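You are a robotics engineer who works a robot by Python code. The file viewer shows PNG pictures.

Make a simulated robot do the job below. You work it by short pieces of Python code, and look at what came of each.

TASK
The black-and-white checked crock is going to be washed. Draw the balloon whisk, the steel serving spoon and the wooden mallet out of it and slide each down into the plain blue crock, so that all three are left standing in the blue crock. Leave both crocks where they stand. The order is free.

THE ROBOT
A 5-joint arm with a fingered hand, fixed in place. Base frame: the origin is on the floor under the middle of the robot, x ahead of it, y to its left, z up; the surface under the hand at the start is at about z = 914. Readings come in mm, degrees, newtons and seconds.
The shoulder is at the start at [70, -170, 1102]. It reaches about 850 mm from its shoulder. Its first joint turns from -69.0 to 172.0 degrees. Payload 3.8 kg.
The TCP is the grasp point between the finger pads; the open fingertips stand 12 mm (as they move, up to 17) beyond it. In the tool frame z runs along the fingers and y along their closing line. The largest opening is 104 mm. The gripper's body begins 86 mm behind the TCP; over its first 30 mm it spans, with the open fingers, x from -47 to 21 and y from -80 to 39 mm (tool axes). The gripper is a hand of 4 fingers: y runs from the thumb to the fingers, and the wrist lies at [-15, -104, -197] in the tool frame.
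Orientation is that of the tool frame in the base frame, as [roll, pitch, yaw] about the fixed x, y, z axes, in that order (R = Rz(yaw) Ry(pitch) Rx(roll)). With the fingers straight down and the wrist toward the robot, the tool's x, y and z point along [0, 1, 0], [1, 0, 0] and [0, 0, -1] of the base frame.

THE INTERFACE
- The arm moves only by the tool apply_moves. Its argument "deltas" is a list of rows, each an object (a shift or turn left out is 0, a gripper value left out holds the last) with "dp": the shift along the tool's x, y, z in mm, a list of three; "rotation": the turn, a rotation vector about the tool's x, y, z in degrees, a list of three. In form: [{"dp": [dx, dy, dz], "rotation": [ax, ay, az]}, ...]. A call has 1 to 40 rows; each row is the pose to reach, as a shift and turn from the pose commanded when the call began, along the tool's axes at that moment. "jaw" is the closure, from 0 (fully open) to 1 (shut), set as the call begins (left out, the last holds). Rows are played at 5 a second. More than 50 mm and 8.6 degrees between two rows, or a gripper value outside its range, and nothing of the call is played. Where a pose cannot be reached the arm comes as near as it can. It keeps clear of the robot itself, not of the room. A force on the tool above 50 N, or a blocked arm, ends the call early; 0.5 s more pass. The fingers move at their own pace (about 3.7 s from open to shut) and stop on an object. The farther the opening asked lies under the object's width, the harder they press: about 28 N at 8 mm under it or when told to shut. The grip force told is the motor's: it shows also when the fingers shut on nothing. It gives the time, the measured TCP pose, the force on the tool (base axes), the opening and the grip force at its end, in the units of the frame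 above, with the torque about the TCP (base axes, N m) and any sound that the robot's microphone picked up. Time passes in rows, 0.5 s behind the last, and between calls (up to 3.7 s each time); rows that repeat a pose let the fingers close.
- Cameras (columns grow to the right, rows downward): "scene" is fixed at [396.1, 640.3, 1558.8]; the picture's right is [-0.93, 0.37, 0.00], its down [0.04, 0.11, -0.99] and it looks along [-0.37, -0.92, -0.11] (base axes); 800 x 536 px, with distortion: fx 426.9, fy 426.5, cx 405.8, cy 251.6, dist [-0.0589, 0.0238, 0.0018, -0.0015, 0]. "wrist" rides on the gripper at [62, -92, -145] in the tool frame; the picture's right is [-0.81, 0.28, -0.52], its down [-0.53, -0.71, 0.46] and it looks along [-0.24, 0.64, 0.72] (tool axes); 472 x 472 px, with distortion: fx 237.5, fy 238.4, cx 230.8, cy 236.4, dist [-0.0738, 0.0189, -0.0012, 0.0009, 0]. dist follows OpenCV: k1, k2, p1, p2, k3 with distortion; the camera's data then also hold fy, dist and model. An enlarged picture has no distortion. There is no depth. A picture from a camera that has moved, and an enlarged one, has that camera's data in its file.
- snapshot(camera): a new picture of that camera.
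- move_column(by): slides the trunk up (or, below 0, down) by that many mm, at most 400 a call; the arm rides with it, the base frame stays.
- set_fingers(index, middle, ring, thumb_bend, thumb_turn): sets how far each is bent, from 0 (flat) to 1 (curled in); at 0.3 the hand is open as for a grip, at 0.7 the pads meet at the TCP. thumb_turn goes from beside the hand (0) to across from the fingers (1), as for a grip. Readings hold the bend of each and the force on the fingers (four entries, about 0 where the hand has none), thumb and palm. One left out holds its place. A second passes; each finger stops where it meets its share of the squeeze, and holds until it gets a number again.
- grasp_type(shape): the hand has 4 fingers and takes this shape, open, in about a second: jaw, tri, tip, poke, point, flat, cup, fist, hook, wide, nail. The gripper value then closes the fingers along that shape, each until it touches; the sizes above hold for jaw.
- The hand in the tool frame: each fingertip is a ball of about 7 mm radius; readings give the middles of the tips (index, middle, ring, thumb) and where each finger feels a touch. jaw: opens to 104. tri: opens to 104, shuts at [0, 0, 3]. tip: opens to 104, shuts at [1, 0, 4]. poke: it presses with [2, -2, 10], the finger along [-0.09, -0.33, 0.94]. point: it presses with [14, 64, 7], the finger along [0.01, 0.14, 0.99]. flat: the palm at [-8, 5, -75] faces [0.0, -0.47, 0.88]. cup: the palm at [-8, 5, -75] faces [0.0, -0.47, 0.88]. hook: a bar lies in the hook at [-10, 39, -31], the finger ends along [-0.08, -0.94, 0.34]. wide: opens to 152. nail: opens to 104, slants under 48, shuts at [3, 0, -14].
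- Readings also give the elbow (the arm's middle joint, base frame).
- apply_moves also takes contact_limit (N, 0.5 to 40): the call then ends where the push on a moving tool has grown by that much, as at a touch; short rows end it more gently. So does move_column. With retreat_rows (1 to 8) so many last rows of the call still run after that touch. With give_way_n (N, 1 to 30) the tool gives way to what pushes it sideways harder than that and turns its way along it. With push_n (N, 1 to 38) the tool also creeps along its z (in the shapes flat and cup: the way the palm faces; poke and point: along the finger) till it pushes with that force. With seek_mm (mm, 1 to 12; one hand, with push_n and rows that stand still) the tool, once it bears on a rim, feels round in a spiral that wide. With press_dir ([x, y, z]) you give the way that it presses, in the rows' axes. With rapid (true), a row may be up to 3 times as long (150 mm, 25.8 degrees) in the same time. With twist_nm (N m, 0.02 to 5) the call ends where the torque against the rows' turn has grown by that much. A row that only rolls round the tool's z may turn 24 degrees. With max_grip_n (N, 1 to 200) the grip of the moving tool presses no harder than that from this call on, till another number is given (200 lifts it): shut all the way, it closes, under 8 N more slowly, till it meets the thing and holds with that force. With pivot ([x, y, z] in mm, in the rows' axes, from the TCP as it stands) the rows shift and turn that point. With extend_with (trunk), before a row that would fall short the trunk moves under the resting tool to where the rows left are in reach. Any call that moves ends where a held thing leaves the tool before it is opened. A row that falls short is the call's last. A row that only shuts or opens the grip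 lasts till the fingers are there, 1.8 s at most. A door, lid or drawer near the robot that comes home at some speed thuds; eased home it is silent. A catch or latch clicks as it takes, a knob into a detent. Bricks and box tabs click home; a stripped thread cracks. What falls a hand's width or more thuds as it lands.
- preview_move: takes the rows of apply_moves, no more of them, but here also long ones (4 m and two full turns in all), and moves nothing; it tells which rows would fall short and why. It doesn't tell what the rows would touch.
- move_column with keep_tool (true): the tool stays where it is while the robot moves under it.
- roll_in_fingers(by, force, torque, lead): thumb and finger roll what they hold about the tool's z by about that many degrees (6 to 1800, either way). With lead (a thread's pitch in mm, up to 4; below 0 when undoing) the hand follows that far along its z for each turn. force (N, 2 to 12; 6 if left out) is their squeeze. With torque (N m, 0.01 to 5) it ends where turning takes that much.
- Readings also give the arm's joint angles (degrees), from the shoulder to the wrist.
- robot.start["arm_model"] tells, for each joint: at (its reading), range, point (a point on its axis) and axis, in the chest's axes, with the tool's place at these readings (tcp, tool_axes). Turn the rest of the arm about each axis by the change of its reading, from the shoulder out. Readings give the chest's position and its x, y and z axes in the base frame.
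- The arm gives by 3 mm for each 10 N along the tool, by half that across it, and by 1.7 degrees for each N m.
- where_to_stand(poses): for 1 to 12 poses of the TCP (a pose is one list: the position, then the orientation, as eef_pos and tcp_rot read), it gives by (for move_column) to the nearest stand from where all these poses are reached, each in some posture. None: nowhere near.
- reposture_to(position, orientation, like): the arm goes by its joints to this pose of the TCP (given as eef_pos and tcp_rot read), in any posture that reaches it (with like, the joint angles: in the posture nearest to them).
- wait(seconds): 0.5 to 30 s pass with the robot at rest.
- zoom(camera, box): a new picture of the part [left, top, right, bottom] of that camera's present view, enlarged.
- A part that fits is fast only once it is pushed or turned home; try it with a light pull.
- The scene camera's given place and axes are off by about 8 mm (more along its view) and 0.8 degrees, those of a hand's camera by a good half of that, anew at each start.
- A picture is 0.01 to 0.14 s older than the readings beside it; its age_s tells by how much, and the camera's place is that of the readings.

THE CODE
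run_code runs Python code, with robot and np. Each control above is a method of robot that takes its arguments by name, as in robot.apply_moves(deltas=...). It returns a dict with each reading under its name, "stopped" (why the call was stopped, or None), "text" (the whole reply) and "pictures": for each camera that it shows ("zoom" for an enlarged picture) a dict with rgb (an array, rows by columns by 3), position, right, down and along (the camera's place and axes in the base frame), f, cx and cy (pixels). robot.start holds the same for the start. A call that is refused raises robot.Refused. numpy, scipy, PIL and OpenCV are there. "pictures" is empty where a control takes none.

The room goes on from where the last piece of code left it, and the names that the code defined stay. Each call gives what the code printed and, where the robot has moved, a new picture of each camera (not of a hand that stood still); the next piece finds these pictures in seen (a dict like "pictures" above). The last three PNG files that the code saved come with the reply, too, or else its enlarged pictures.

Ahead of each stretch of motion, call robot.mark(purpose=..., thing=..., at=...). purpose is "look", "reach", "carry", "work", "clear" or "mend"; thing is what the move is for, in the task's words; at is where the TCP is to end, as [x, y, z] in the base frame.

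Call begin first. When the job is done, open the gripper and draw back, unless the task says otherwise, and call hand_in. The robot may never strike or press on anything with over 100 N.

Request:
begin()

```text
The code runs in /workdir/runs/start0.
time: 0.0
eef_pos: [616.8, -313.7, 1318.3]
tcp_rot: [-180.0, 0.1, 89.9]
wrist_force: [-0.3, 0.0, 0.0]
ft_torque: [0.02, 0.0, -0.03]
opening: 103.8
grip_force: 0.0
shape: jaw
bend: [0.3, 0.3, 0.3, 0.3, 0.97]
finger forces: [0.0, 0.0, 0.0, 0.0, 0.0, 0.0]
fingertips: [[5.7, 57.9, 2.8], [-10.2, 59.2, 4.0], [-28.1, 58.7, 0.5], [-0.2, -59.1, 2.1]]
joint angles: [127.0, 14.7, 0.0, 13.1, 0.0, -103.1, -14.7]
elbow: [314.3, -254.8, 1322.7]
trunk travel left (down, up): [-555.0, 385.0]
chest position: [-0.0, -0.0, 1102.1]
chest axes: [[1.0, 0.0, -0.0001], [0.0, 1.0, 0.0002], [0.0001, -0.0002, 1.0]]
at 0 s; pictures: scene, wrist
```

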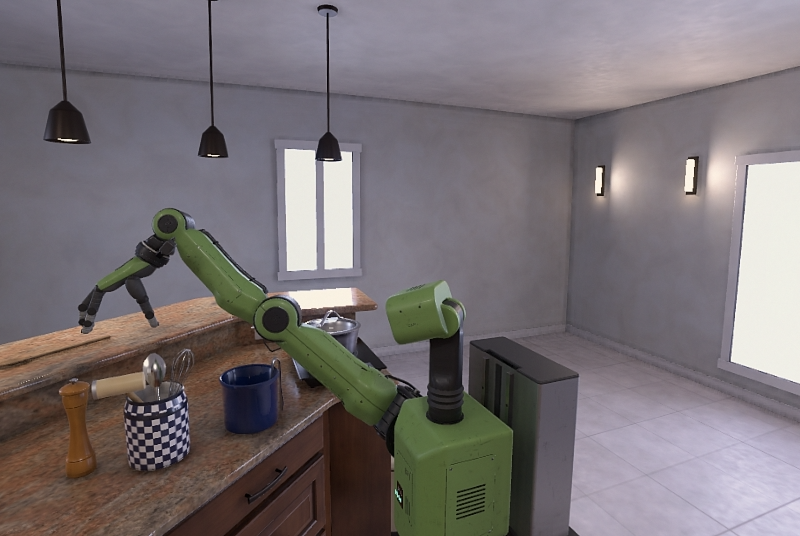

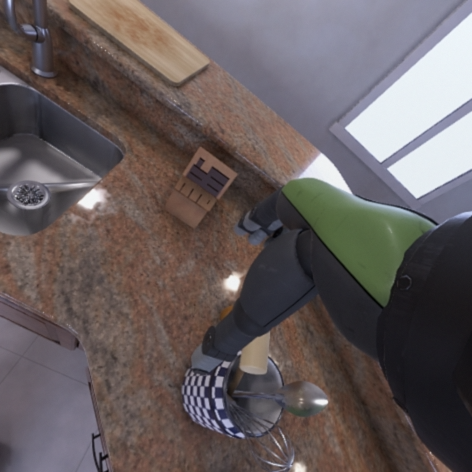

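```python
import json
s=robot.start
for k,v in s.items():
    if k!='pictures': print(k, v)
for c,p in s['pictures'].items():
    print(c,{k:v for k,v in p.items() if k!='rgb'})
z1=robot.zoom(camera='scene',box=[40,320,320,500])
z2=robot.zoom(camera='scene',box=[80,335,215,425])
z3=robot.zoom(camera='wrist',box=[170,300,342,472])
for z in (z1,z2,z3):
    p=z['pictures']['zoom']; print(p['rgb'].shape,{k:v for k,v in p.items() if k!='rgb'})
```

```text
stopped None
text time: 0.0
eef_pos: [616.8, -313.7, 1318.3]
tcp_rot: [-180.0, 0.1, 89.9]
wrist_force: [-0.3, 0.0, 0.0]
ft_torque: [0.02, 0.0, -0.03]
opening: 103.8
grip_force: 0.0
shape: jaw
bend: [0.3, 0.3, 0.3, 0.3, 0.97]
finger forces: [0.0, 0.0, 0.0, 0.0, 0.0, 0.0]
fingertips: [[5.7, 57.9, 2.8], [-10.2, 59.2, 4.0], [-28.1, 58.7, 0.5], [-0.2, -59.1, 2.1]]
joint angles: [127.0, 14.7, 0.0, 13.1, 0.0, -103.1, -14.7]
elbow: [314.3, -254.8, 1322.7]
trunk travel left (down, up): [-555.0, 385.0]
chest position: [-0.0, -0.0, 1102.1]
chest axes: [[1.0, 0.0, -0.0001], [0.0, 1.0, 0.0002], [0.0001, -0.0002, 1.0]]
time 0.0
eef_pos [616.8, -313.7, 1318.3]
tcp_rot [-180.0, 0.1, 89.9]
wrist_force [-0.3, 0.0, 0.0]
ft_torque [0.02, 0.0, -0.03]
opening 103.8
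grip_force 0.0
shape jaw
bend [0.3, 0.3, 0.3, 0.3, 0.97]
finger forces [0.0, 0.0, 0.0, 0.0, 0.0, 0.0]
fingertips [[5.7, 57.9, 2.8], [-10.2, 59.2, 4.0], [-28.1, 58.7, 0.5], [-0.2, -59.1, 2.1]]
joint angles [127.0, 14.7, 0.0, 13.1, 0.0, -103.1, -14.7]
elbow [314.3, -254.8, 1322.7]
trunk travel left (down, up) [-555.0, 385.0]
chest position [-0.0, -0.0, 1102.1]
chest axes [[1.0, 0.0, -0.0001], [0.0, 1.0, 0.0002], [0.0001, -0.0002, 1.0]]
arm_model {'at': [126.96, 14.73, 0.0, 13.1, 0.0, -103.07, -14.73], 'range': [[-66.0, 170.0], [-23.0, 147.0], [0.0, 0.0], [2.0, 144.0], [0.0, 0.0], [-115.0, 115.0], [-172.0, 172.0]], 'point': [[69.9, -100.2, 0.1], [69.9, -169.4, 0.1], [148.6, -195.3, 59.3], [314.5, -255.7, 221.2], [393.0, -279.8, 269.9], [511.8, -327.5, 414.0], [544.9, -327.6, 370.1]], 'axis': [[0.0, -1.0, 0.0002], [0.6013, -0.0001, -0.7991], [0.0, 0.0, 0.0], [-0.2032, -0.9672, -0.1527], [0.0, 0.0, 0.0], [-0.2032, -0.9672, -0.1527], [0.6018, -0.0003, -0.7987]], 'slides': [False, False, False, False, False, False, False], 'tcp': [616.2, -312.6, 216.7], 'tool_axes': [[0.0001, 1.0, -0.0003], [1.0, -0.0001, -0.0001], [-0.0001, -0.0003, -1.0]]}
scene {'position': array([ 396.1,  640.3, 1558.8]), 'right': array([-0.9275,  0.3738,  0.    ]), 'down': array([ 0.0428,  0.1061, -0.9934]), 'along': array([-0.3714, -0.9214, -0.1144]), 'f': 426.9, 'cx': 405.8, 'cy': 251.6, 'fy': 426.5, 'dist': array([-0.0589,  0.0238,  0.0018, -0.0015,  0.    ]), 'model': 'radial', 'age_s': 0.074}
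wrist {'position': array([ 524.2, -251.1, 1464.9]), 'right': array([ 0.2757, -0.81  ,  0.5175]), 'down': array([-0.7135, -0.5332, -0.4545]), 'along': array([ 0.6441, -0.244 , -0.725 ]), 'f': 237.5, 'cx': 230.8, 'cy': 236.4, 'fy': 238.4, 'dist': array([-0.0738,  0.0189, -0.0012,  0.0009,  0.    ]), 'model': 'radial', 'age_s': 0.048}
(538, 800, 3) {'position': array([ 396.1,  640.3, 1558.8]), 'right': array([-0.9275,  0.3738,  0.    ]), 'down': array([ 0.0428,  0.1061, -0.9934]), 'along': array([-0.3714, -0.9214, -0.1144]), 'f': 1173.9, 'cx': 1036.2, 'cy': -177.3, 'age_s': 0.074}
(538, 800, 3) {'position': array([ 396.1,  640.3, 1558.8]), 'right': array([-0.9275,  0.3738,  0.    ]), 'down': array([ 0.0428,  0.1061, -0.9934]), 'along': array([-0.3714, -0.9214, -0.1144]), 'f': 2407.2, 'cx': 1886.4, 'cy': -470.2, 'age_s': 0.074}
(472, 472, 3) {'position': array([ 524.2, -251.1, 1464.9]), 'right': array([ 0.2757, -0.81  ,  0.5175]), 'down': array([-0.7135, -0.5332, -0.4545]), 'along': array([ 0.6441, -0.244 , -0.725 ]), 'f': 595.2, 'cx': 168.7, 'cy': -160.0, 'age_s': 0.048}
at 0 s; pictures: 002_zoom.png, 003_zoom.png, 004_zoom.png
```

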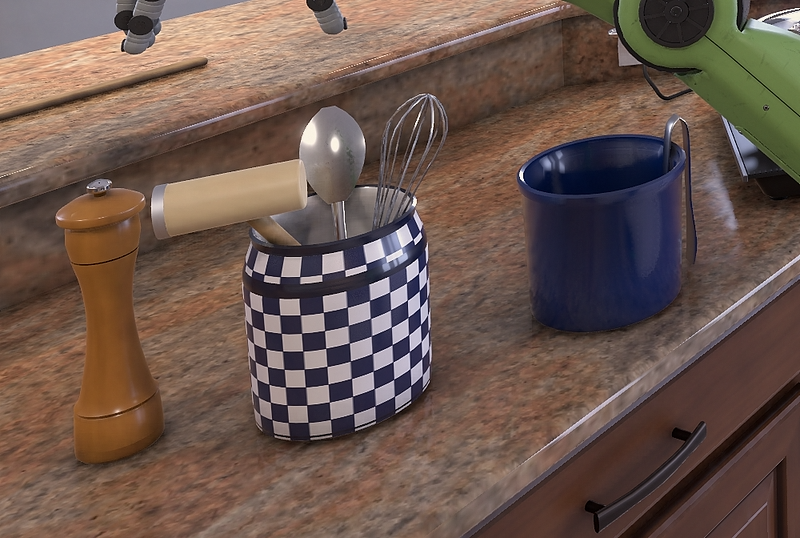

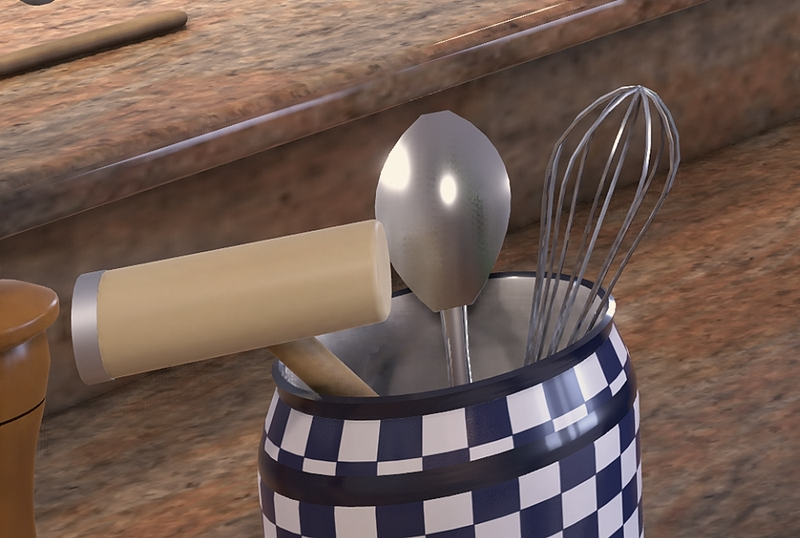

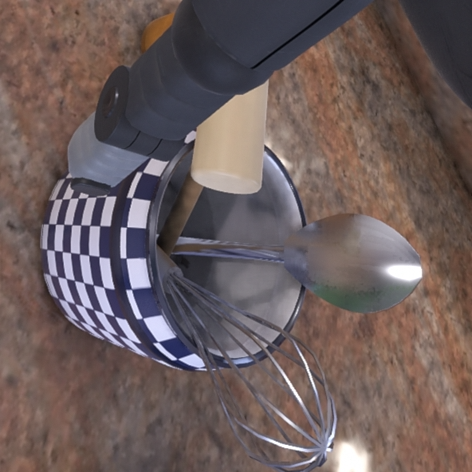

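```python
Z={}
Z['s_all']=z1['pictures']['zoom'];Z['s_ut']=z2['pictures']['zoom'];Z['w0']=z3['pictures']['zoom']
Z['s_blue']=robot.zoom(camera='scene',box=[190,345,330,440])['pictures']['zoom']
Z['s_chk']=robot.zoom(camera='scene',box=[85,380,225,480])['pictures']['zoom']
Z['s_hand']=robot.zoom(camera='scene',box=[40,195,260,345])['pictures']['zoom']
for k in Z: print(k,Z[k]['f'],Z[k]['cx'],Z[k]['cy'])
```

```text
s_all 1173.9 1036.2 -177.3
s_ut 2407.2 1886.4 -470.2
w0 595.2 168.7 -160.0
s_blue 2338.2 1209.7 -513.5
s_chk 2186.4 1713.1 -665.1
s_hand 1484.3 1308.9 205.2
at 0 s; pictures: 005_zoom.png, 006_zoom.png, 007_zoom.png
```

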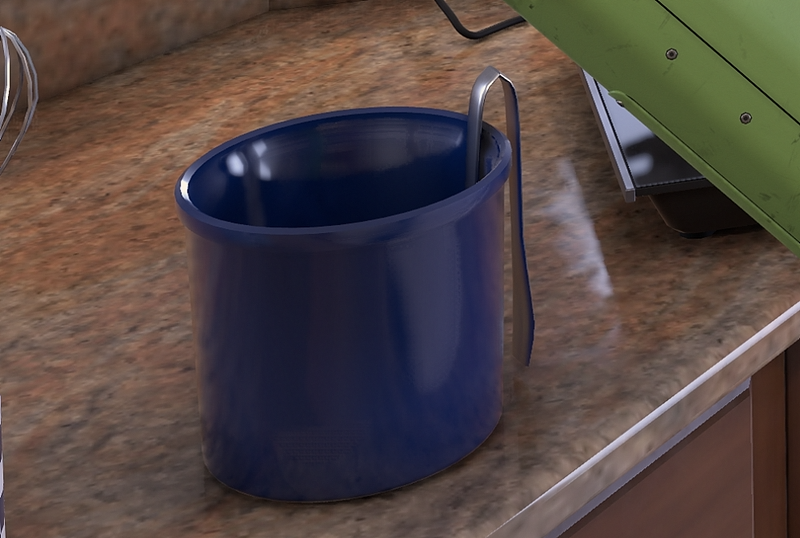

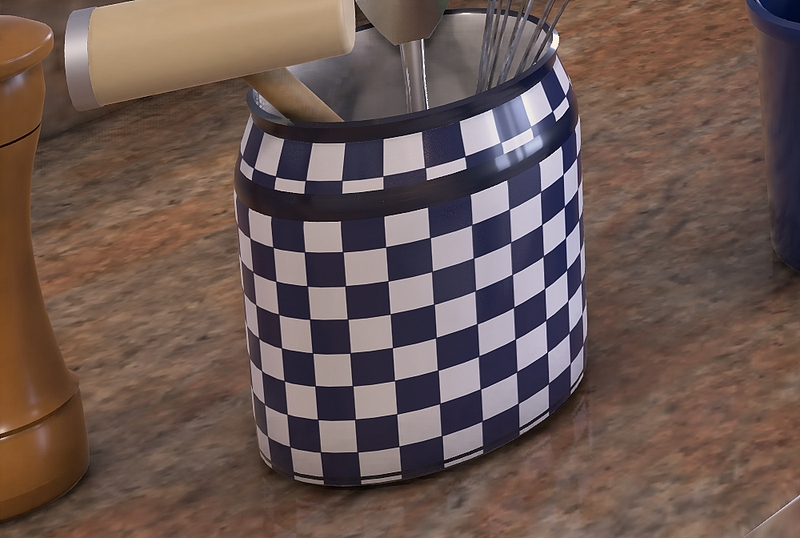

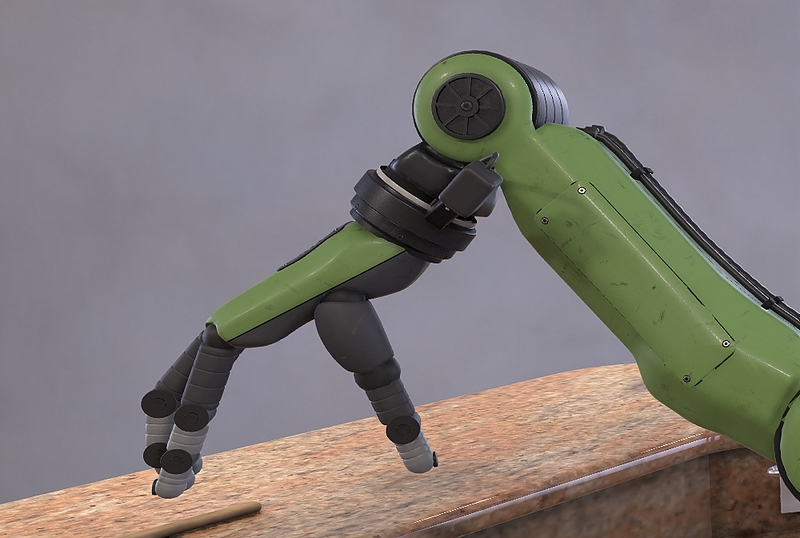

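```python
import cv2
from scipy.optimize import least_squares
from scipy.spatial.transform import Rotation as Rot
from PIL import Image, ImageDraw
def ray(p,u,v):
    if 'dist' in p and p['dist'] is not None:
        K=np.array([[p['f'],0,p['cx']],[0,p.get('fy',p['f']),p['cy']],[0,0,1]])
        x,y=cv2.undistortPoints(np.array([[[u,v]]],float),K,np.array(p['dist']))[0,0]
    else:
        x=(u-p['cx'])/p['f'];y=(v-p['cy'])/p.get('fy',p['f'])
    d=x*p['right']+y*p['down']+p['along']
    return np.array(p['position'],float),d/np.linalg.norm(d)
def proj(p,P):
    P=np.atleast_2d(P)-p['position']
    z=P@p['along'];x=P@p['right']/z;y=P@p['down']/z
    if 'dist' in p and p['dist'] is not None:
        k1,k2,p1,p2,k3=p['dist'];r2=x*x+y*y
        s=1+k1*r2+k2*r2**2+k3*r2**3
        x,y=x*s+2*p1*x*y+p2*(r2+2*x*x),y*s+p1*(r2+2*y*y)+2*p2*x*y
    return np.c_[p['cx']+p['f']*x,p['cy']+p.get('fy',p['f'])*y]
def onz(p,u,v,z):
    o,d=ray(p,u,v);return o+d*(z-o[2])/d[2]
def tri(*obs):
    A=np.zeros((3,3));b=np.zeros(3);L=[]
    for p,u,v in obs:
        o,d=ray(p,u,v);M=np.eye(3)-np.outer(d,d);A+=M;b+=M@o;L.append((o,M))
    X=np.linalg.solve(A,b)
    return X.round(1),[round(float(np.linalg.norm(M@(X-o))),1) for o,M in L]
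def circ(P):
    A=np.c_[2*P[:,0],2*P[:,1],np.ones(len(P))];c=np.linalg.lstsq(A,(P[:,:2]**2).sum(1),rcond=None)[0]
    r=np.sqrt(c[2]+c[0]**2+c[1]**2);return c[0].round(1),c[1].round(1),r.round(1),(np.hypot(P[:,0]-c[0],P[:,1]-c[1])-r).round(1)
np.set_printoptions(suppress=True,precision=3,linewidth=160)
bb=[(205,465),(230,489),(270,500),(320,502),(380,493),(440,472),(485,443),(502,415)]
print('blue base',circ(np.array([onz(Z['s_blue'],u,v,914) for u,v in bb])))
br=[(175,192),(195,160),(250,130),(320,112),(390,107),(450,112),(500,132),(511,152),(490,182),(430,210),(350,229),(280,234),(215,226),(183,210)]
for z in (1040,1050,1060,1070,1080):print('blue rim',z,circ(np.array([onz(Z['s_blue'],u,v,z) for u,v in br]))[:3])
cb=[(262,458),(290,478),(340,487),(400,483),(460,468),(520,440),(565,408),(584,380)]
print('chk base',circ(np.array([onz(Z['s_chk'],u,v,914) for u,v in cb])))
cr=[(273,372),(290,393),(340,402),(410,397),(480,385),(550,361),(600,330),(616,305),(600,287),(560,274),(510,271)]
wr=[(150,230),(157,190),(180,152),(280,160),(298,195),(305,225),(303,295),(285,335),(250,363),(215,365),(180,335),(157,285)]
for z in (1060,1070,1080,1090,1100,1110):
    print('chk rim',z,circ(np.array([onz(Z['s_ut'],u,v,z) for u,v in cr]))[:3],circ(np.array([onz(Z['w0'],u,v,z) for u,v in wr]))[:3])
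print('whisk top',tri((Z['s_ut'],639,88),(Z['w0'],327,450)))
print('spoon top',tri((Z['s_ut'],437,112),(Z['w0'],422,270)))
print('spoon neck',tri((Z['s_ut'],454,308),(Z['w0'],285,254)))
print('mallet end',tri((Z['s_ut'],380,270),(Z['w0'],226,183)))
```

```text
blue base (np.float64(376.0), np.float64(-634.6), np.float64(75.8), array([ 0.3,  0. , -0.4, -0.1,  0. ,  0.1,  0.6, -0.5]))
blue rim 1040 (np.float64(375.4), np.float64(-684.0), np.float64(87.0))
blue rim 1050 (np.float64(375.8), np.float64(-658.4), np.float64(85.3))
blue rim 1060 (np.float64(376.2), np.float64(-632.9), np.float64(83.6))
blue rim 1070 (np.float64(376.6), np.float64(-607.4), np.float64(81.9))
blue rim 1080 (np.float64(377.0), np.float64(-581.9), np.float64(80.3))
chk base (np.float64(604.2), np.float64(-534.4), np.float64(69.6), array([ 1.1, -0.8, -1.1, -0. ,  1. ,  0.2,  0.5, -0.8]))
chk rim 1060 (np.float64(616.3), np.float64(-600.7), np.float64(68.1)) (np.float64(606.8), np.float64(-538.3), np.float64(68.0))
chk rim 1070 (np.float64(611.9), np.float64(-575.8), np.float64(66.7)) (np.float64(604.8), np.float64(-531.2), np.float64(66.3))
chk rim 1080 (np.float64(607.4), np.float64(-550.9), np.float64(65.3)) (np.float64(602.8), np.float64(-524.1), np.float64(64.6))
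chk rim 1090 (np.float64(603.0), np.float64(-526.0), np.float64(64.0)) (np.float64(600.7), np.float64(-517.0), np.float64(62.9))
chk rim 1100 (np.float64(598.6), np.float64(-501.2), np.float64(62.6)) (np.float64(598.7), np.float64(-509.9), np.float64(61.3))
chk rim 1110 (np.float64(594.2), np.float64(-476.3), np.float64(61.2)) (np.float64(596.6), np.float64(-502.8), np.float64(59.6))
whisk top (array([ 521.1, -507.9, 1195.9]), [0.4, 0.4])
spoon top (array([ 613.5, -600.5, 1166.1]), [1.1, 1.1])
spoon neck (array([ 606. , -562.1, 1086.8]), [0.7, 0.7])
mallet end (array([ 613.9, -466. , 1144.9]), [1.1, 1.1])
at 0 s; pictures: none, as the robot has not moved
```

```python
def Rof(rpy): return Rot.from_euler('xyz',rpy,degrees=True).as_matrix()
def rpyof(R): return Rot.from_matrix(R).as_euler('xyz',degrees=True)
def draw(p,pts=(),lines=(),name='o.png',scale=1):
    im=Image.fromarray(p['rgb']).convert('RGB')
    if scale!=1: im=im.resize((int(im.width*scale),int(im.height*scale)),Image.LANCZOS)
    d=ImageDraw.Draw(im)
    for P in pts:
        u,v=(proj(p,P)[0]+.5)*scale-.5;d.ellipse([u-2,v-2,u+2,v+2],outline='red')
    for L in lines:
        uv=(proj(p,np.array(L))+.5)*scale-.5;d.line([tuple(x) for x in uv],fill='lime')
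    im.save(name)
R0=Rof(s['tcp_rot']);p0=np.array(s['eef_pos'])
tips=p0+np.array(s['fingertips'])@R0.T
Z['s_tips']=robot.zoom(camera='scene',box=[60,270,180,350])['pictures']['zoom']
Z['w_tips']=robot.zoom(camera='wrist',box=[140,180,340,380])['pictures']['zoom']
draw(Z['s_tips'],list(tips),name='a.png')
draw(Z['w_tips'],list(tips),name='b.png',scale=1.6)
draw(s['pictures']['scene'],list(tips)+[[511.8,-327.5,1516],[314.3,-254.8,1322.7],[70,-170,1102]],name='c.png',scale=1.5)
am=s['arm_model']
JI=[0,1,3,5,6]
def fk(q,cz=1102.1,links=False):
    R=np.eye(3);t=np.zeros(3);pts=[]
    for qi,j in zip(q,JI):
        a=np.array(am['axis'][j]);a=a/np.linalg.norm(a);pt=np.array(am['point'][j])
        pts.append(R@pt+t+[0,0,cz])
        Rj=Rot.from_rotvec(a*np.radians(qi-am['at'][j])).as_matrix()
        t=t+R@(pt-Rj@pt);R=R@Rj
    P=R@np.array(am['tcp'])+t+[0,0,cz];RR=R@np.array(am['tool_axes']).T
    return (P,RR,pts) if links else (P,RR)
q0=np.array([am['at'][j] for j in JI]);print(fk(q0))
```

```text
(array([ 616.2, -312.6, 1318.8]), array([[ 0.,  1., -0.],
       [ 1., -0., -0.],
       [-0., -0., -1.]]))
at 0 s; pictures: a.png, b.png, c.png
```

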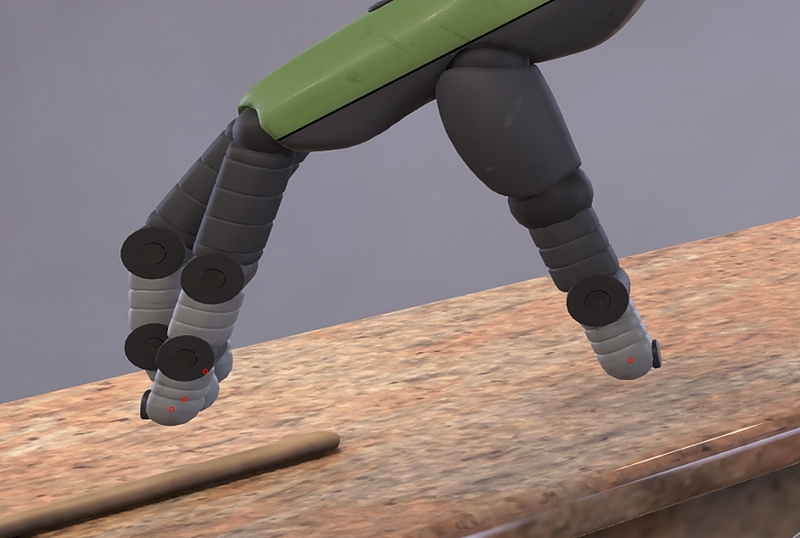

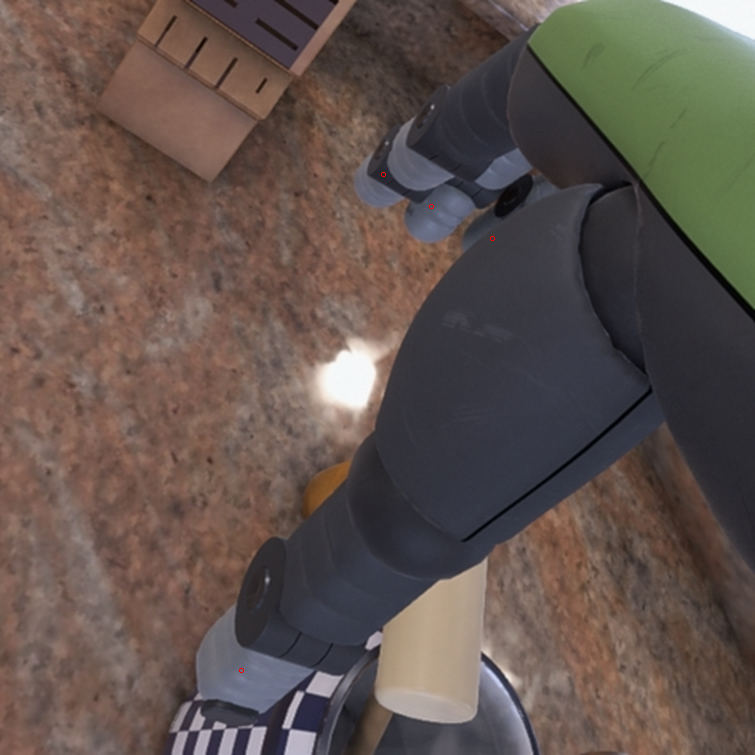

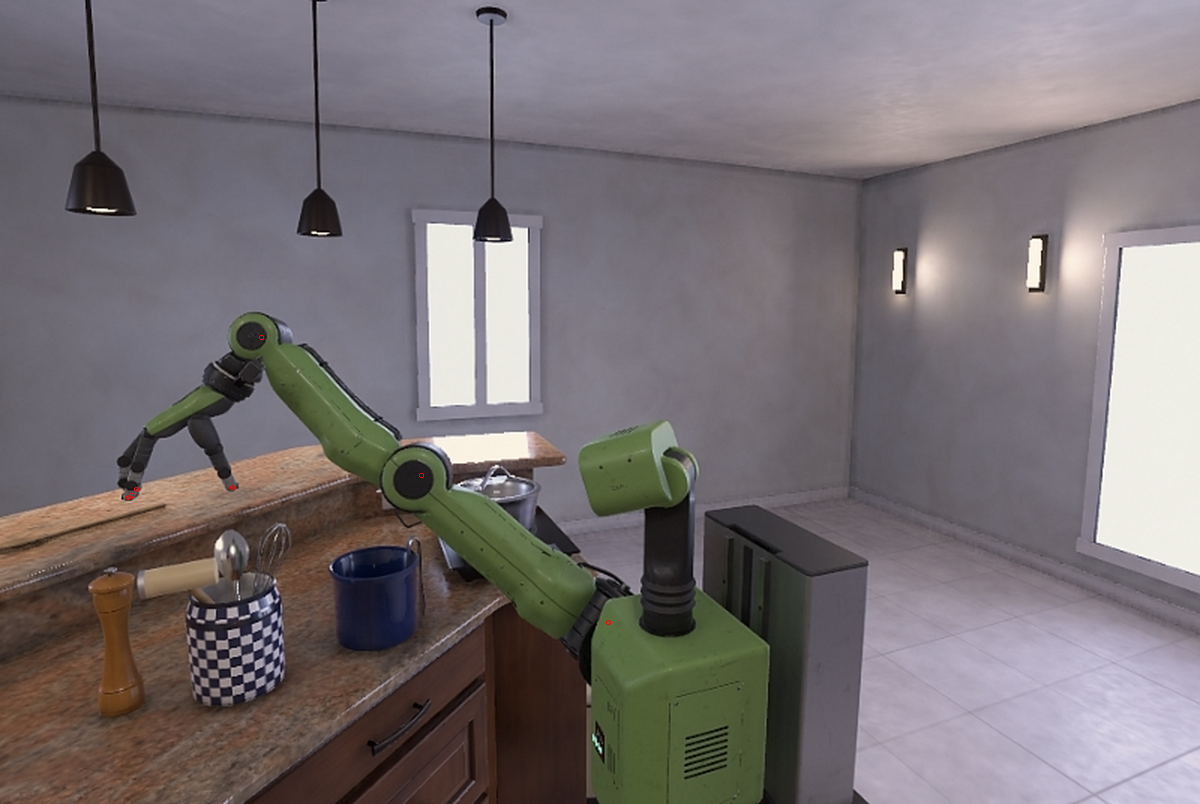

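```python
Z['w1']=robot.zoom(camera='wrist',box=[215,350,295,430])['pictures']['zoom']
Z['s_wh']=robot.zoom(camera='scene',box=[125,342,215,408])['pictures']['zoom']
Z['s_ma']=robot.zoom(camera='scene',box=[60,355,160,420])['pictures']['zoom']
draw(Z['w1'],name='a.png',scale=2)
draw(Z['s_wh'],name='b.png')
draw(Z['s_ma'],name='c.png')
sc=s['pictures']['scene']
for u,v in [(66,143),(213,157),(328,160)]:
    print([onz(sc,u,v,z).round() for z in (1680,1720,1760,1800)])
print('front edge',[onz(sc,u,v,914).round() for u,v in [(165,525),(250,462),(335,398)]])
print('back edge',[onz(sc,u,v,914).round() for u,v in [(0,437),(190,365),(238,348)]])
print('mill base',onz(Z['s_all'],118,440,914), [onz(Z['s_all'],98,185,z) for z in (1120,1140,1160)])
```

```text
[array([ 706., -391., 1680.]), array([ 808., -732., 1720.]), array([  910., -1072.,  1760.]), array([ 1012., -1413.,  1800.])]
[array([ 444., -597., 1680.]), array([  460., -1005.,  1720.]), array([  475., -1414.,  1760.]), array([  491., -1822.,  1800.])]
[array([ 141., -586., 1680.]), array([  57., -990., 1720.]), array([  -28., -1395.,  1760.]), array([ -112., -1799.,  1800.])]
front edge [array([ 559., -257.,  914.]), array([ 389., -421.,  914.]), array([ 111., -695.,  914.])]
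back edge [array([1039., -792.,  914.]), array([  591., -1191.,   914.]), array([  408., -1338.,   914.])]
mill base [ 777.418 -532.264  914.   ] [array([ 795.386, -597.327, 1120.   ]), array([ 777.187, -540.918, 1140.   ]), array([ 758.988, -484.508, 1160.   ])]
at 0 s; pictures: a.png, b.png, c.png
```

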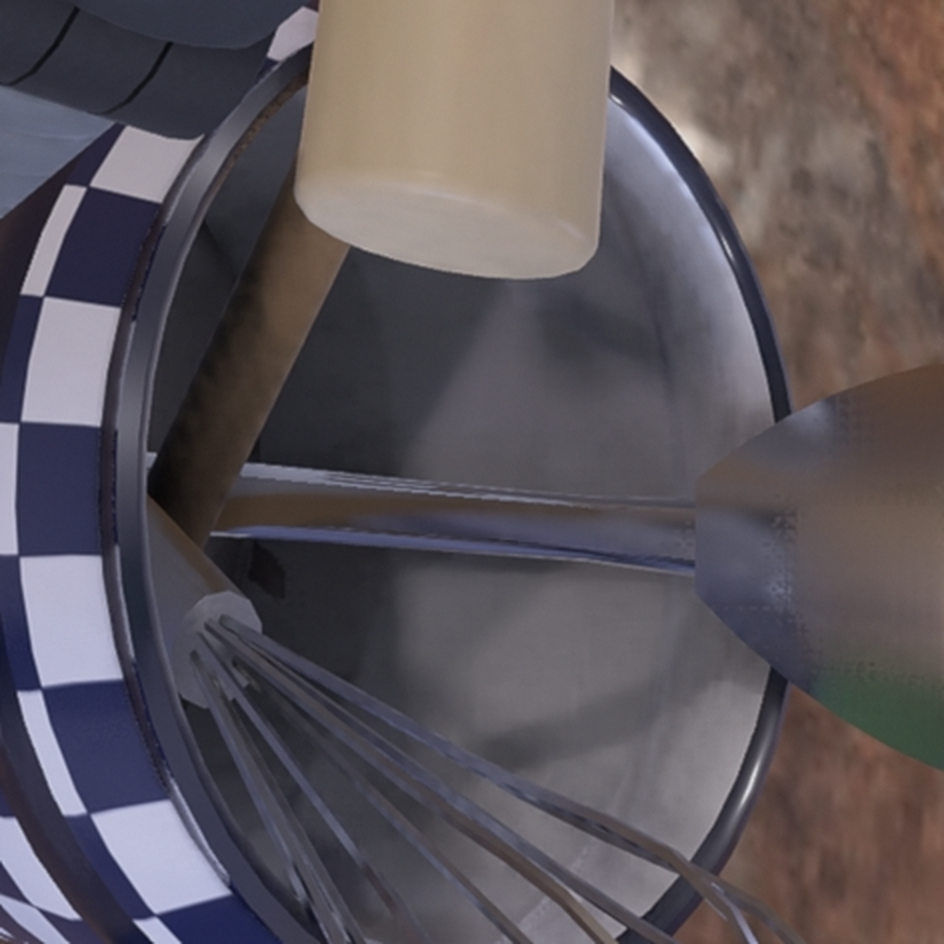

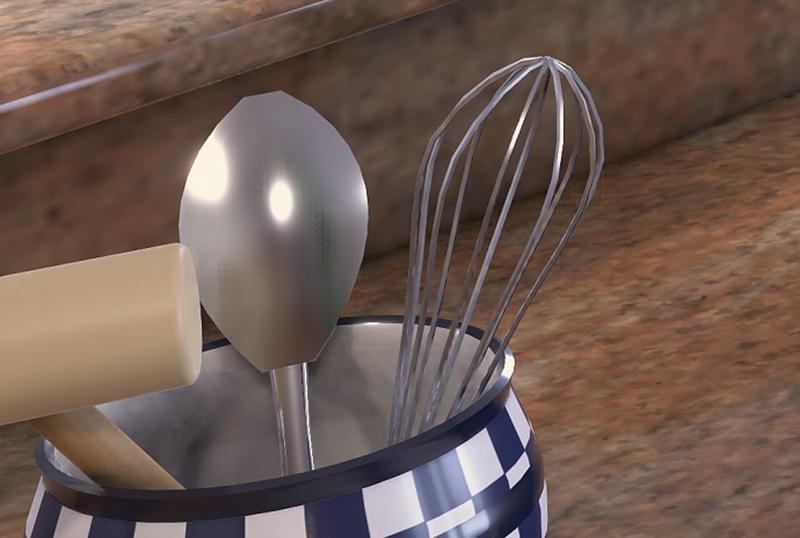

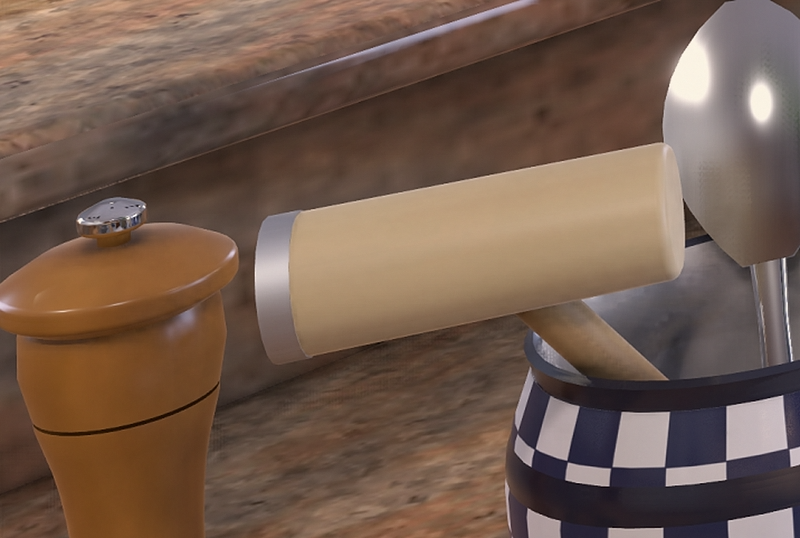

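```python
def unit(v): v=np.array(v,float);return v/np.linalg.norm(v)
def plane(p,a,b):
    o,d1=ray(p,*a);_,d2=ray(p,*b);n=unit(np.cross(d1,d2));return n,n@o
def line(*pl):
    N=np.array([a for a,b in pl]);D=np.array([b for a,b in pl])
    d=np.linalg.svd(N)[2][-1];d=d*np.sign(d[2])
    P=np.linalg.lstsq(np.vstack([N,d]),np.r_[D,d@[600,-520,1100]],rcond=None)[0];return P,d
def atz(L,z): return (L[0]+L[1]*(z-L[0][2])/L[1][2]).round(1)
def plane2(p1,a,p2,b):
    o,d1=ray(p1,*a);_,d2=ray(p2,*b);n=unit(np.cross(d1,d2));return n,n@o
Lw=line(plane(Z['s_wh'],(547,60),(422,425)),plane2(Z['w0'],(327,450),Z['w1'],(109,324)))
print('whisk',Lw[1],[atz(Lw,z) for z in (922,1000,1082,1160,1196)])
Ls=line(plane(Z['s_wh'],(289,368),(297,472)),plane(Z['w1'],(347,268),(110,249)))
print('spoon',Ls[1],[atz(Ls,z) for z in (922,1000,1082,1160)])
Lm=line(plane(Z['s_ma'],(552,305),(630,380)),plane(Z['w1'],(160,115),(90,254)))
print('mallet handle',Lm[1],[atz(Lm,z) for z in (922,1000,1082,1130)])
Lh=line(plane(Z['s_ma'],(280,288),(670,211)),plane(Z['w0'],(226,183),(237,100)))
print('mallet head',Lh)
def online(L,p,u,v):
    o,d=ray(p,u,v);t=np.linalg.lstsq(np.c_[L[1],-d],o-L[0],rcond=None)[0];return (L[0]+L[1]*t[0]).round(1)
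print(online(Lh,Z['s_ma'],272,290),online(Lh,Z['s_ma'],674,210),online(Lh,Z['w0'],226,183), Lh[1]@Lm[1])
print('whisk handle top',online(Lw,Z['w1'],109,324))
def distray(L,p,u,v):
    o,d=ray(p,u,v);n=unit(np.cross(d,L[1]));return round(float(n@(o-L[0])),1)
print('head r',distray(Lh,Z['s_ma'],480,177),distray(Lh,Z['s_ma'],480,320),distray(Lh,Z['w1'],148,90),distray(Lh,Z['w1'],300,115))
for uv in [(462,97),(428,145),(413,210),(405,320),(592,100),(604,160),(585,210),(520,320)]:
    print(uv,online(Lw,Z['s_wh'],*uv),distray(Lw,Z['s_wh'],*uv))
print('spoon sides',tri((Z['s_wh'],180,215),(Z['w0'],358,213)),tri((Z['s_wh'],368,205),(Z['w0'],360,312)))
```

```text
whisk [-0.341 -0.078  0.937] [array([ 620.9, -483.2,  922. ]), array([ 592.6, -489.7, 1000. ]), array([ 562.8, -496.5, 1082. ]), array([ 534.4, -503. , 1160. ]), array([ 521.4, -506. , 1196. ])]
spoon [ 0.021 -0.092  0.996] [array([ 606. , -562.5,  922. ]), array([ 607.6, -569.7, 1000. ]), array([ 609.3, -577.3, 1082. ]), array([ 611. , -584.5, 1160. ])]
mallet handle [0.414 0.329 0.849] [array([ 553.7, -550.3,  922. ]), array([ 591.8, -520.1, 1000. ]), array([ 631.9, -488.3, 1082. ]), array([ 655.3, -469.7, 1130. ])]
mallet head (array([ 600.405, -466.381, 1145.805]), array([-0.997, -0.042,  0.059]))
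[ 714.7 -461.5 1139.1] [ 613.7 -465.8 1145. ] [ 612.8 -465.9 1145.1] -0.3775735743165799
whisk handle top [ 569.2 -495.  1064.3]
head r -20.7 20.5 20.7 -20.0
(462, 97) [ 526.7 -504.8 1181.4] -19.6
(428, 145) [ 532.2 -503.5 1166.3] -24.3
(413, 210) [ 539.  -502.  1147.4] -22.3
(405, 320) [ 550.4 -499.4 1116.2] -14.3
(592, 100) [ 524.4 -505.3 1187.6] 16.2
(604, 160) [ 530.4 -504.  1171.3] 25.2
(585, 210) [ 535.9 -502.7 1156.1] 24.6
(520, 320) [ 548.4 -499.8 1121.6] 17.0
spoon sides (array([ 635.4, -575.3, 1137.1]), [0.8, 0.8]) (array([ 585.8, -592.3, 1126.6]), [0.2, 0.2])
at 0 s; pictures: none, as the robot has not moved
```

```python
LO=np.array([am['range'][j][0] for j in JI])+1;HI=np.array([am['range'][j][1] for j in JI])-1
def ik(P,dirw,dirt=(0,0,1),cz=1102.1,qi=None,w=200):
    dirw=unit(dirw);dirt=unit(dirt)
    def f(q):
        p,R=fk(q,cz);return np.r_[p-P,w*(R@dirt-dirw)]
    qi=np.array([80,35,60,-90,0.]) if qi is None else np.clip(qi,LO+.01,HI-.01)
    r=least_squares(f,qi,bounds=(LO,HI));return r.x,np.linalg.norm(r.fun)
def show(q,cz):
    p,R,pts=fk(q,cz,True)
    return f"q {q.round(0)} yaz {np.degrees(np.arctan2(R[1,1],R[0,1])):.0f} y {R[:,1].round(2)} z {R[:,2].round(2)} elbow {pts[2].round()} wrist {pts[3].round()}"
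for name,P,d in [('whisk grasp',[535,-503,1157],[.3,.05,-.95]),('whisk up',[520,-520,1360],[0.1,0,-1]),('over blue',[370,-660,1360],[0,0,-1]),('whisk put',[355,-715,1165],[.06,.25,-1]),('mallet',[664,-463,1140],[-.1,-.1,-1]),('mallet up',[640,-490,1360],[0.2,0.2,-1]),('spoon',[611,-585,1130],[0,0,-1]),('spoon up',[605,-560,1330],[0,0,-1])]:
    print(name)
    for cz in (1102,1180,1260,1340,1420):
        q,e=ik(np.array(P),d,cz=cz);print('  ',cz,round(e,1),show(q,cz))
```

```text
whisk grasp
   1102 36.3 q [  75.   40.   84. -114.   32.] yaz -63 y [ 0.44 -0.88  0.18] z [ 0.31 -0.04 -0.95] elbow [ 328. -388. 1065.] wrist [ 442. -426. 1324.]
   1180 36.8 q [  60.   42.   92. -114.   47.] yaz -73 y [ 0.3  -0.94  0.16] z [ 0.31 -0.07 -0.95] elbow [ 305. -396. 1081.] wrist [ 457. -407. 1322.]
   1260 29.6 q [  48.   42.   96. -114.   62.] yaz -82 y [ 0.14 -0.98  0.1 ] z [ 0.29 -0.06 -0.95] elbow [ 277. -397. 1114.] wrist [ 467. -396. 1326.]
   1340 17.7 q [  40.   41.   95. -114.   77.] yaz -93 y [-0.05 -1.    0.  ] z [ 0.29 -0.02 -0.96] elbow [ 257. -391. 1161.] wrist [ 479. -395. 1338.]
   1420 5.8 q [  36.   38.   87. -114.   95.] yaz -109 y [-0.32 -0.94 -0.12] z [ 0.29  0.03 -0.96] elbow [ 251. -377. 1219.] wrist [ 501. -405. 1354.]
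whisk up
   1102 23.5 q [ 131.   34.   24. -106.  -29.] yaz -7 y [ 0.98 -0.11  0.19] z [ 0.19 -0.01 -0.98] elbow [ 262. -360. 1309.] wrist [ 373. -513. 1523.]
   1180 6.5 q [ 113.   36.   45. -114.  -18.] yaz -21 y [ 0.93 -0.35  0.08] z [ 0.09  0.   -1.  ] elbow [ 310. -370. 1316.] wrist [ 404. -502. 1550.]
   1260 31.9 q [  94.   39.   63. -114.    0.] yaz -39 y [ 0.77 -0.63  0.08] z [ 0.09 -0.02 -1.  ] elbow [ 331. -383. 1307.] wrist [ 436. -481. 1553.]
   1340 38.9 q [  73.   42.   80. -114.   20.] yaz -55 y [ 0.56 -0.82  0.13] z [ 0.11 -0.08 -0.99] elbow [ 321. -396. 1296.] wrist [ 456. -449. 1542.]
   1420 34.1 q [  58.   43.   89. -114.   36.] yaz -66 y [ 0.4  -0.91  0.13] z [ 0.11 -0.09 -0.99] elbow [ 294. -402. 1312.] wrist [ 468. -427. 1537.]
over blue
   1102 68.1 q [ 131.   50.   40. -114.  -40.] yaz -15 y [ 0.93 -0.25  0.28] z [ 0.26 -0.08 -0.96] elbow [ 213. -431. 1268.] wrist [ 219. -612. 1488.]
   1180 31.5 q [ 126.   54.   37. -114.  -42.] yaz -15 y [ 0.96 -0.26  0.14] z [ 0.13 -0.04 -0.99] elbow [ 216. -443. 1322.] wrist [ 246. -638. 1527.]
   1260 3.0 q [ 129.   57.   22. -114.  -59.] yaz 3 y [1.   0.05 0.01] z [ 0.01  0.   -1.  ] elbow [ 197. -453. 1400.] wrist [ 266. -682. 1556.]
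   1340 39.6 q [  79.   61.   65. -114.   13.] yaz -72 y [ 0.32 -0.95 -0.01] z [-0.03 -0.   -1.  ] elbow [ 235. -468. 1338.] wrist [ 350. -597. 1564.]
   1420 48.2 q [  61.   62.   67. -114.   38.] yaz -92 y [-0.03 -1.    0.01] z [-0.06 -0.01 -1.  ] elbow [ 222. -470. 1370.] wrist [ 398. -591. 1559.]
whisk put
   1102 7.2 q [ 114.   63.   34. -109.  -18.] yaz -43 y [ 0.73 -0.68 -0.1 ] z [ 0.08  0.22 -0.97] elbow [ 200. -471. 1193.] wrist [ 252. -695. 1361.]
   1180 2.5 q [  84.   65.   49. -114.   24.] yaz -86 y [ 0.07 -0.97 -0.24] z [ 0.06  0.25 -0.97] elbow [ 216. -477. 1195.] wrist [ 323. -665. 1380.]
   1260 7.5 q [  70.   64.   47. -114.   48.] yaz -109 y [-0.32 -0.91 -0.25] z [ 0.05  0.25 -0.97] elbow [ 218. -476. 1239.] wrist [ 368. -671. 1383.]
   1340 0.1 q [  62.   62.   41. -114.   69.] yaz -131 y [-0.63 -0.74 -0.22] z [ 0.06  0.24 -0.97] elbow [ 224. -469. 1291.] wrist [ 398. -676. 1381.]
   1420 0.0 q [  59.   59.   29. -105.   80.] yaz -139 y [-0.74 -0.65 -0.21] z [ 0.06  0.24 -0.97] elbow [ 237. -460. 1355.] wrist [ 410. -684. 1380.]
mallet
   1102 3.5 q [106.  27.  19. -91. -25.] yaz -6 y [ 0.99 -0.1  -0.08] z [-0.09 -0.1  -0.99] elbow [ 353. -322. 1215.] wrist [ 574. -447. 1344.]
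   1180 0.0 q [ 83.  27.  49. -98.  -7.] yaz -21 y [ 0.93 -0.36 -0.06] z [-0.1  -0.1  -0.99] elbow [ 373. -324. 1173.] wrist [ 581. -420. 1343.]
   1260 0.0 q [ 70.  28.  59. -96.   3.] yaz -29 y [ 0.88 -0.48 -0.04] z [-0.1  -0.1  -0.99] elbow [ 362. -327. 1183.] wrist [ 585. -406. 1341.]
   1340 0.0 q [ 59.  27.  61. -90.  10.] yaz -33 y [ 0.84 -0.54 -0.03] z [-0.1  -0.1  -0.99] elbow [ 344. -325. 1212.] wrist [ 588. -400. 1341.]
   1420 0.0 q [ 52.  27.  59. -81.  14.] yaz -34 y [ 0.83 -0.56 -0.03] z [-0.1  -0.1  -0.99] elbow [ 327. -321. 1256.] wrist [ 589. -398. 1340.]
mallet up
   1102 46.4 q [128.  29.  13. -85.  -2.] yaz -27 y [ 0.86 -0.43  0.27] z [ 0.35  0.14 -0.93] elbow [ 285. -334. 1309.] wrist [ 456. -471. 1491.]
   1180 15.0 q [123.  30.  13. -87.  -1.] yaz -28 y [ 0.87 -0.46  0.14] z [ 0.24  0.17 -0.95] elbow [ 301. -341. 1363.] wrist [ 488. -484. 1524.]
   1260 0.0 q [ 102.   31.   39. -100.   15.] yaz -43 y [ 0.73 -0.68  0.01] z [ 0.19  0.19 -0.96] elbow [ 348. -345. 1349.] wrist [ 516. -468. 1545.]
   1340 0.0 q [  86.   32.   55. -105.   30.] yaz -56 y [ 0.56 -0.83 -0.05] z [ 0.19  0.19 -0.96] elbow [ 359. -350. 1348.] wrist [ 532. -449. 1552.]
   1420 0.0 q [  73.   33.   62. -106.   43.] yaz -66 y [ 0.4  -0.91 -0.1 ] z [ 0.19  0.19 -0.96] elbow [ 352. -353. 1367.] wrist [ 547. -438. 1557.]
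spoon
   1102 1.9 q [106.  39.  19. -86. -16.] yaz -25 y [ 0.91 -0.42  0.01] z [ 0.01 -0.   -1.  ] elbow [ 317. -381. 1203.] wrist [ 508. -554. 1326.]
   1180 0.0 q [ 81.  39.  47. -93.   9.] yaz -46 y [ 0.69 -0.72 -0.  ] z [ 0.  0. -1.] elbow [ 334. -384. 1168.] wrist [ 528. -520. 1327.]
   1260 0.0 q [ 68.  39.  54. -92.  24.] yaz -57 y [ 0.55 -0.83 -0.  ] z [ 0. -0. -1.] elbow [ 324. -385. 1188.] wrist [ 541. -506. 1327.]
   1340 0.0 q [ 58.  39.  54. -86.  33.] yaz -62 y [ 0.47 -0.88 -0.  ] z [-0. -0. -1.] elbow [ 310. -382. 1225.] wrist [ 549. -500. 1327.]
   1420 0.0 q [ 51.  37.  50. -77.  39.] yaz -63 y [ 0.45 -0.89 -0.  ] z [-0.  0. -1.] elbow [ 300. -375. 1274.] wrist [ 551. -498. 1327.]
spoon up
   1102 63.4 q [124.  34.  21. -91. -23.] yaz -15 y [ 0.94 -0.24  0.24] z [ 0.24 -0.06 -0.97] elbow [ 287. -362. 1281.] wrist [ 435. -517. 1469.]
   1180 31.8 q [117.  36.  21. -92. -22.] yaz -16 y [ 0.95 -0.28  0.12] z [ 0.12 -0.03 -0.99] elbow [ 302. -368. 1332.] wrist [ 466. -528. 1501.]
   1260 3.2 q [110.  37.  21. -91. -20.] yaz -19 y [ 0.94 -0.33  0.01] z [ 0.01 -0.   -1.  ] elbow [ 315. -373. 1382.] wrist [ 498. -538. 1525.]
   1340 0.0 q [  84.   38.   51. -100.    6.] yaz -43 y [ 0.74 -0.68 -0.  ] z [-0.  0. -1.] elbow [ 340. -378. 1342.] wrist [ 518. -500. 1527.]
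   1420 0.0 q [ 70.  39.  60. -99.  21.] yaz -54 y [ 0.59 -0.81 -0.  ] z [ 0.  0. -1.] elbow [ 329. -381. 1355.] wrist [ 531. -484. 1527.]
at 0 s; pictures: none, as the robot has not moved
```

```python
import time
AX=[unit(am['axis'][j]) for j in JI];PT=[np.array(am['point'][j]) for j in JI];AT=np.array([am['at'][j] for j in JI])
KS=[np.array([[0,-a[2],a[1]],[a[2],0,-a[0]],[-a[1],a[0],0]]) for a in AX];K2=[k@k for k in KS];I3=np.eye(3)
TA=np.array(am['tool_axes']).T;TC=np.array(am['tcp'])
def fk(q,cz=1102.1,links=False):
    R=I3;t=np.array([0,0,cz]);pts=[];a=np.radians(q-AT)
    for i in range(5):
        if links: pts.append(R@PT[i]+t)
        Rj=I3+np.sin(a[i])*KS[i]+(1-np.cos(a[i]))*K2[i]
        t=t+R@(PT[i]-Rj@PT[i]);R=R@Rj
    return (R@TC+t,R@TA,pts) if links else (R@TC+t,R@TA)
LO=np.array([-60,-20,12,-111,-165.]);HI=np.array([165,82,138,111,165.])
def ik(P,dirw,dirt=(0,0,1),cz=1102.1,qi=None,w=20,pt=(0,0,0)):
    dirw=unit(dirw);dirt=unit(dirt);pt=np.array(pt,float)
    def f(q):
        p,R=fk(q,cz);return np.r_[p+R@pt-P,w*(R@dirt-dirw)]
    qi=np.array([80,35,60,-90,0.]) if qi is None else np.clip(qi,LO+.01,HI-.01)
    r=least_squares(f,qi,bounds=(LO,HI));p,R=fk(r.x,cz)
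    return r.x,np.linalg.norm(r.fun[:3]),np.degrees(np.arccos(np.clip(R@dirt@dirw,-1,1)))
t0=time.time()
aw=unit([-.35,0,.937])
for phi in (0,25,45,65,90):
  at=np.array([np.sin(np.radians(phi)),0,-np.cos(np.radians(phi))])
  print('phi',phi)
  for name,P,d in [('grasp',[535,-503],aw),('up',[535,-520],[0,0,1]),('blue',[376,-650],[0,0,1]),('put',[355,-715],[-.06,-.25,1])]:
    out=[]
    for h in (-320,-260,-200,-140,-80,-20,40,100,160,220):
        best=min((ik(np.array(P+[1200]),d,at,cz=1200-h,qi=qi) for qi in ([80,35,60,-90,0],[30,45,100,-70,110])),key=lambda r:r[1]+r[2])
        out.append(f"{best[2]:3.0f}")
    print('   ',name.ljust(6),' '.join(out))
print(time.time()-t0)
```

```text
phi 0
    grasp    0   2   5   9  12  15  17  18  16  10
    up       0   0   3  10  16  21  24  25  24   9
    blue    12  22  31  37  45  47  42  36  31  26
    put      0   0   2   9  10   7   0   9  19  29
phi 25
    grasp    0   0   0   4   8  11  14  15  14  11
    up       0   0   1   8  13  18  21  23  22   1
    blue    10  19  30  39  32  60  53  40  30  24
    put      0   7  21  27  25  12   1   0  10  20
phi 45
    grasp    0   5   0   0   0   0   2   4   4   2
    up       0   0   0   0   3   7  11  12  13  11
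    blue     0   7  18  27  43  70  60  40  23  16
    put      0  15  26  38  36  25  14   4   0   6
phi 65
    grasp    0  21  16  11   5   0   0   0   0   0
    up       0   4   0   0   0   0   0   0   0   0
    blue    13   9  10  18  12  81  69  43  13   3
    put      3   0  11  23  27  41  30  20   7   0
phi 90
    grasp    0  43  39  31  28  22  16  10   3   0
    up       0  24  21  16  11   5   0   0   0   0
    blue    38  34  30  30  21  98  84  54   8   0
    put     10  23  19  22  20  62  51   3   0   0
5.186859369277954
at 0 s; pictures: none, as the robot has not moved
```

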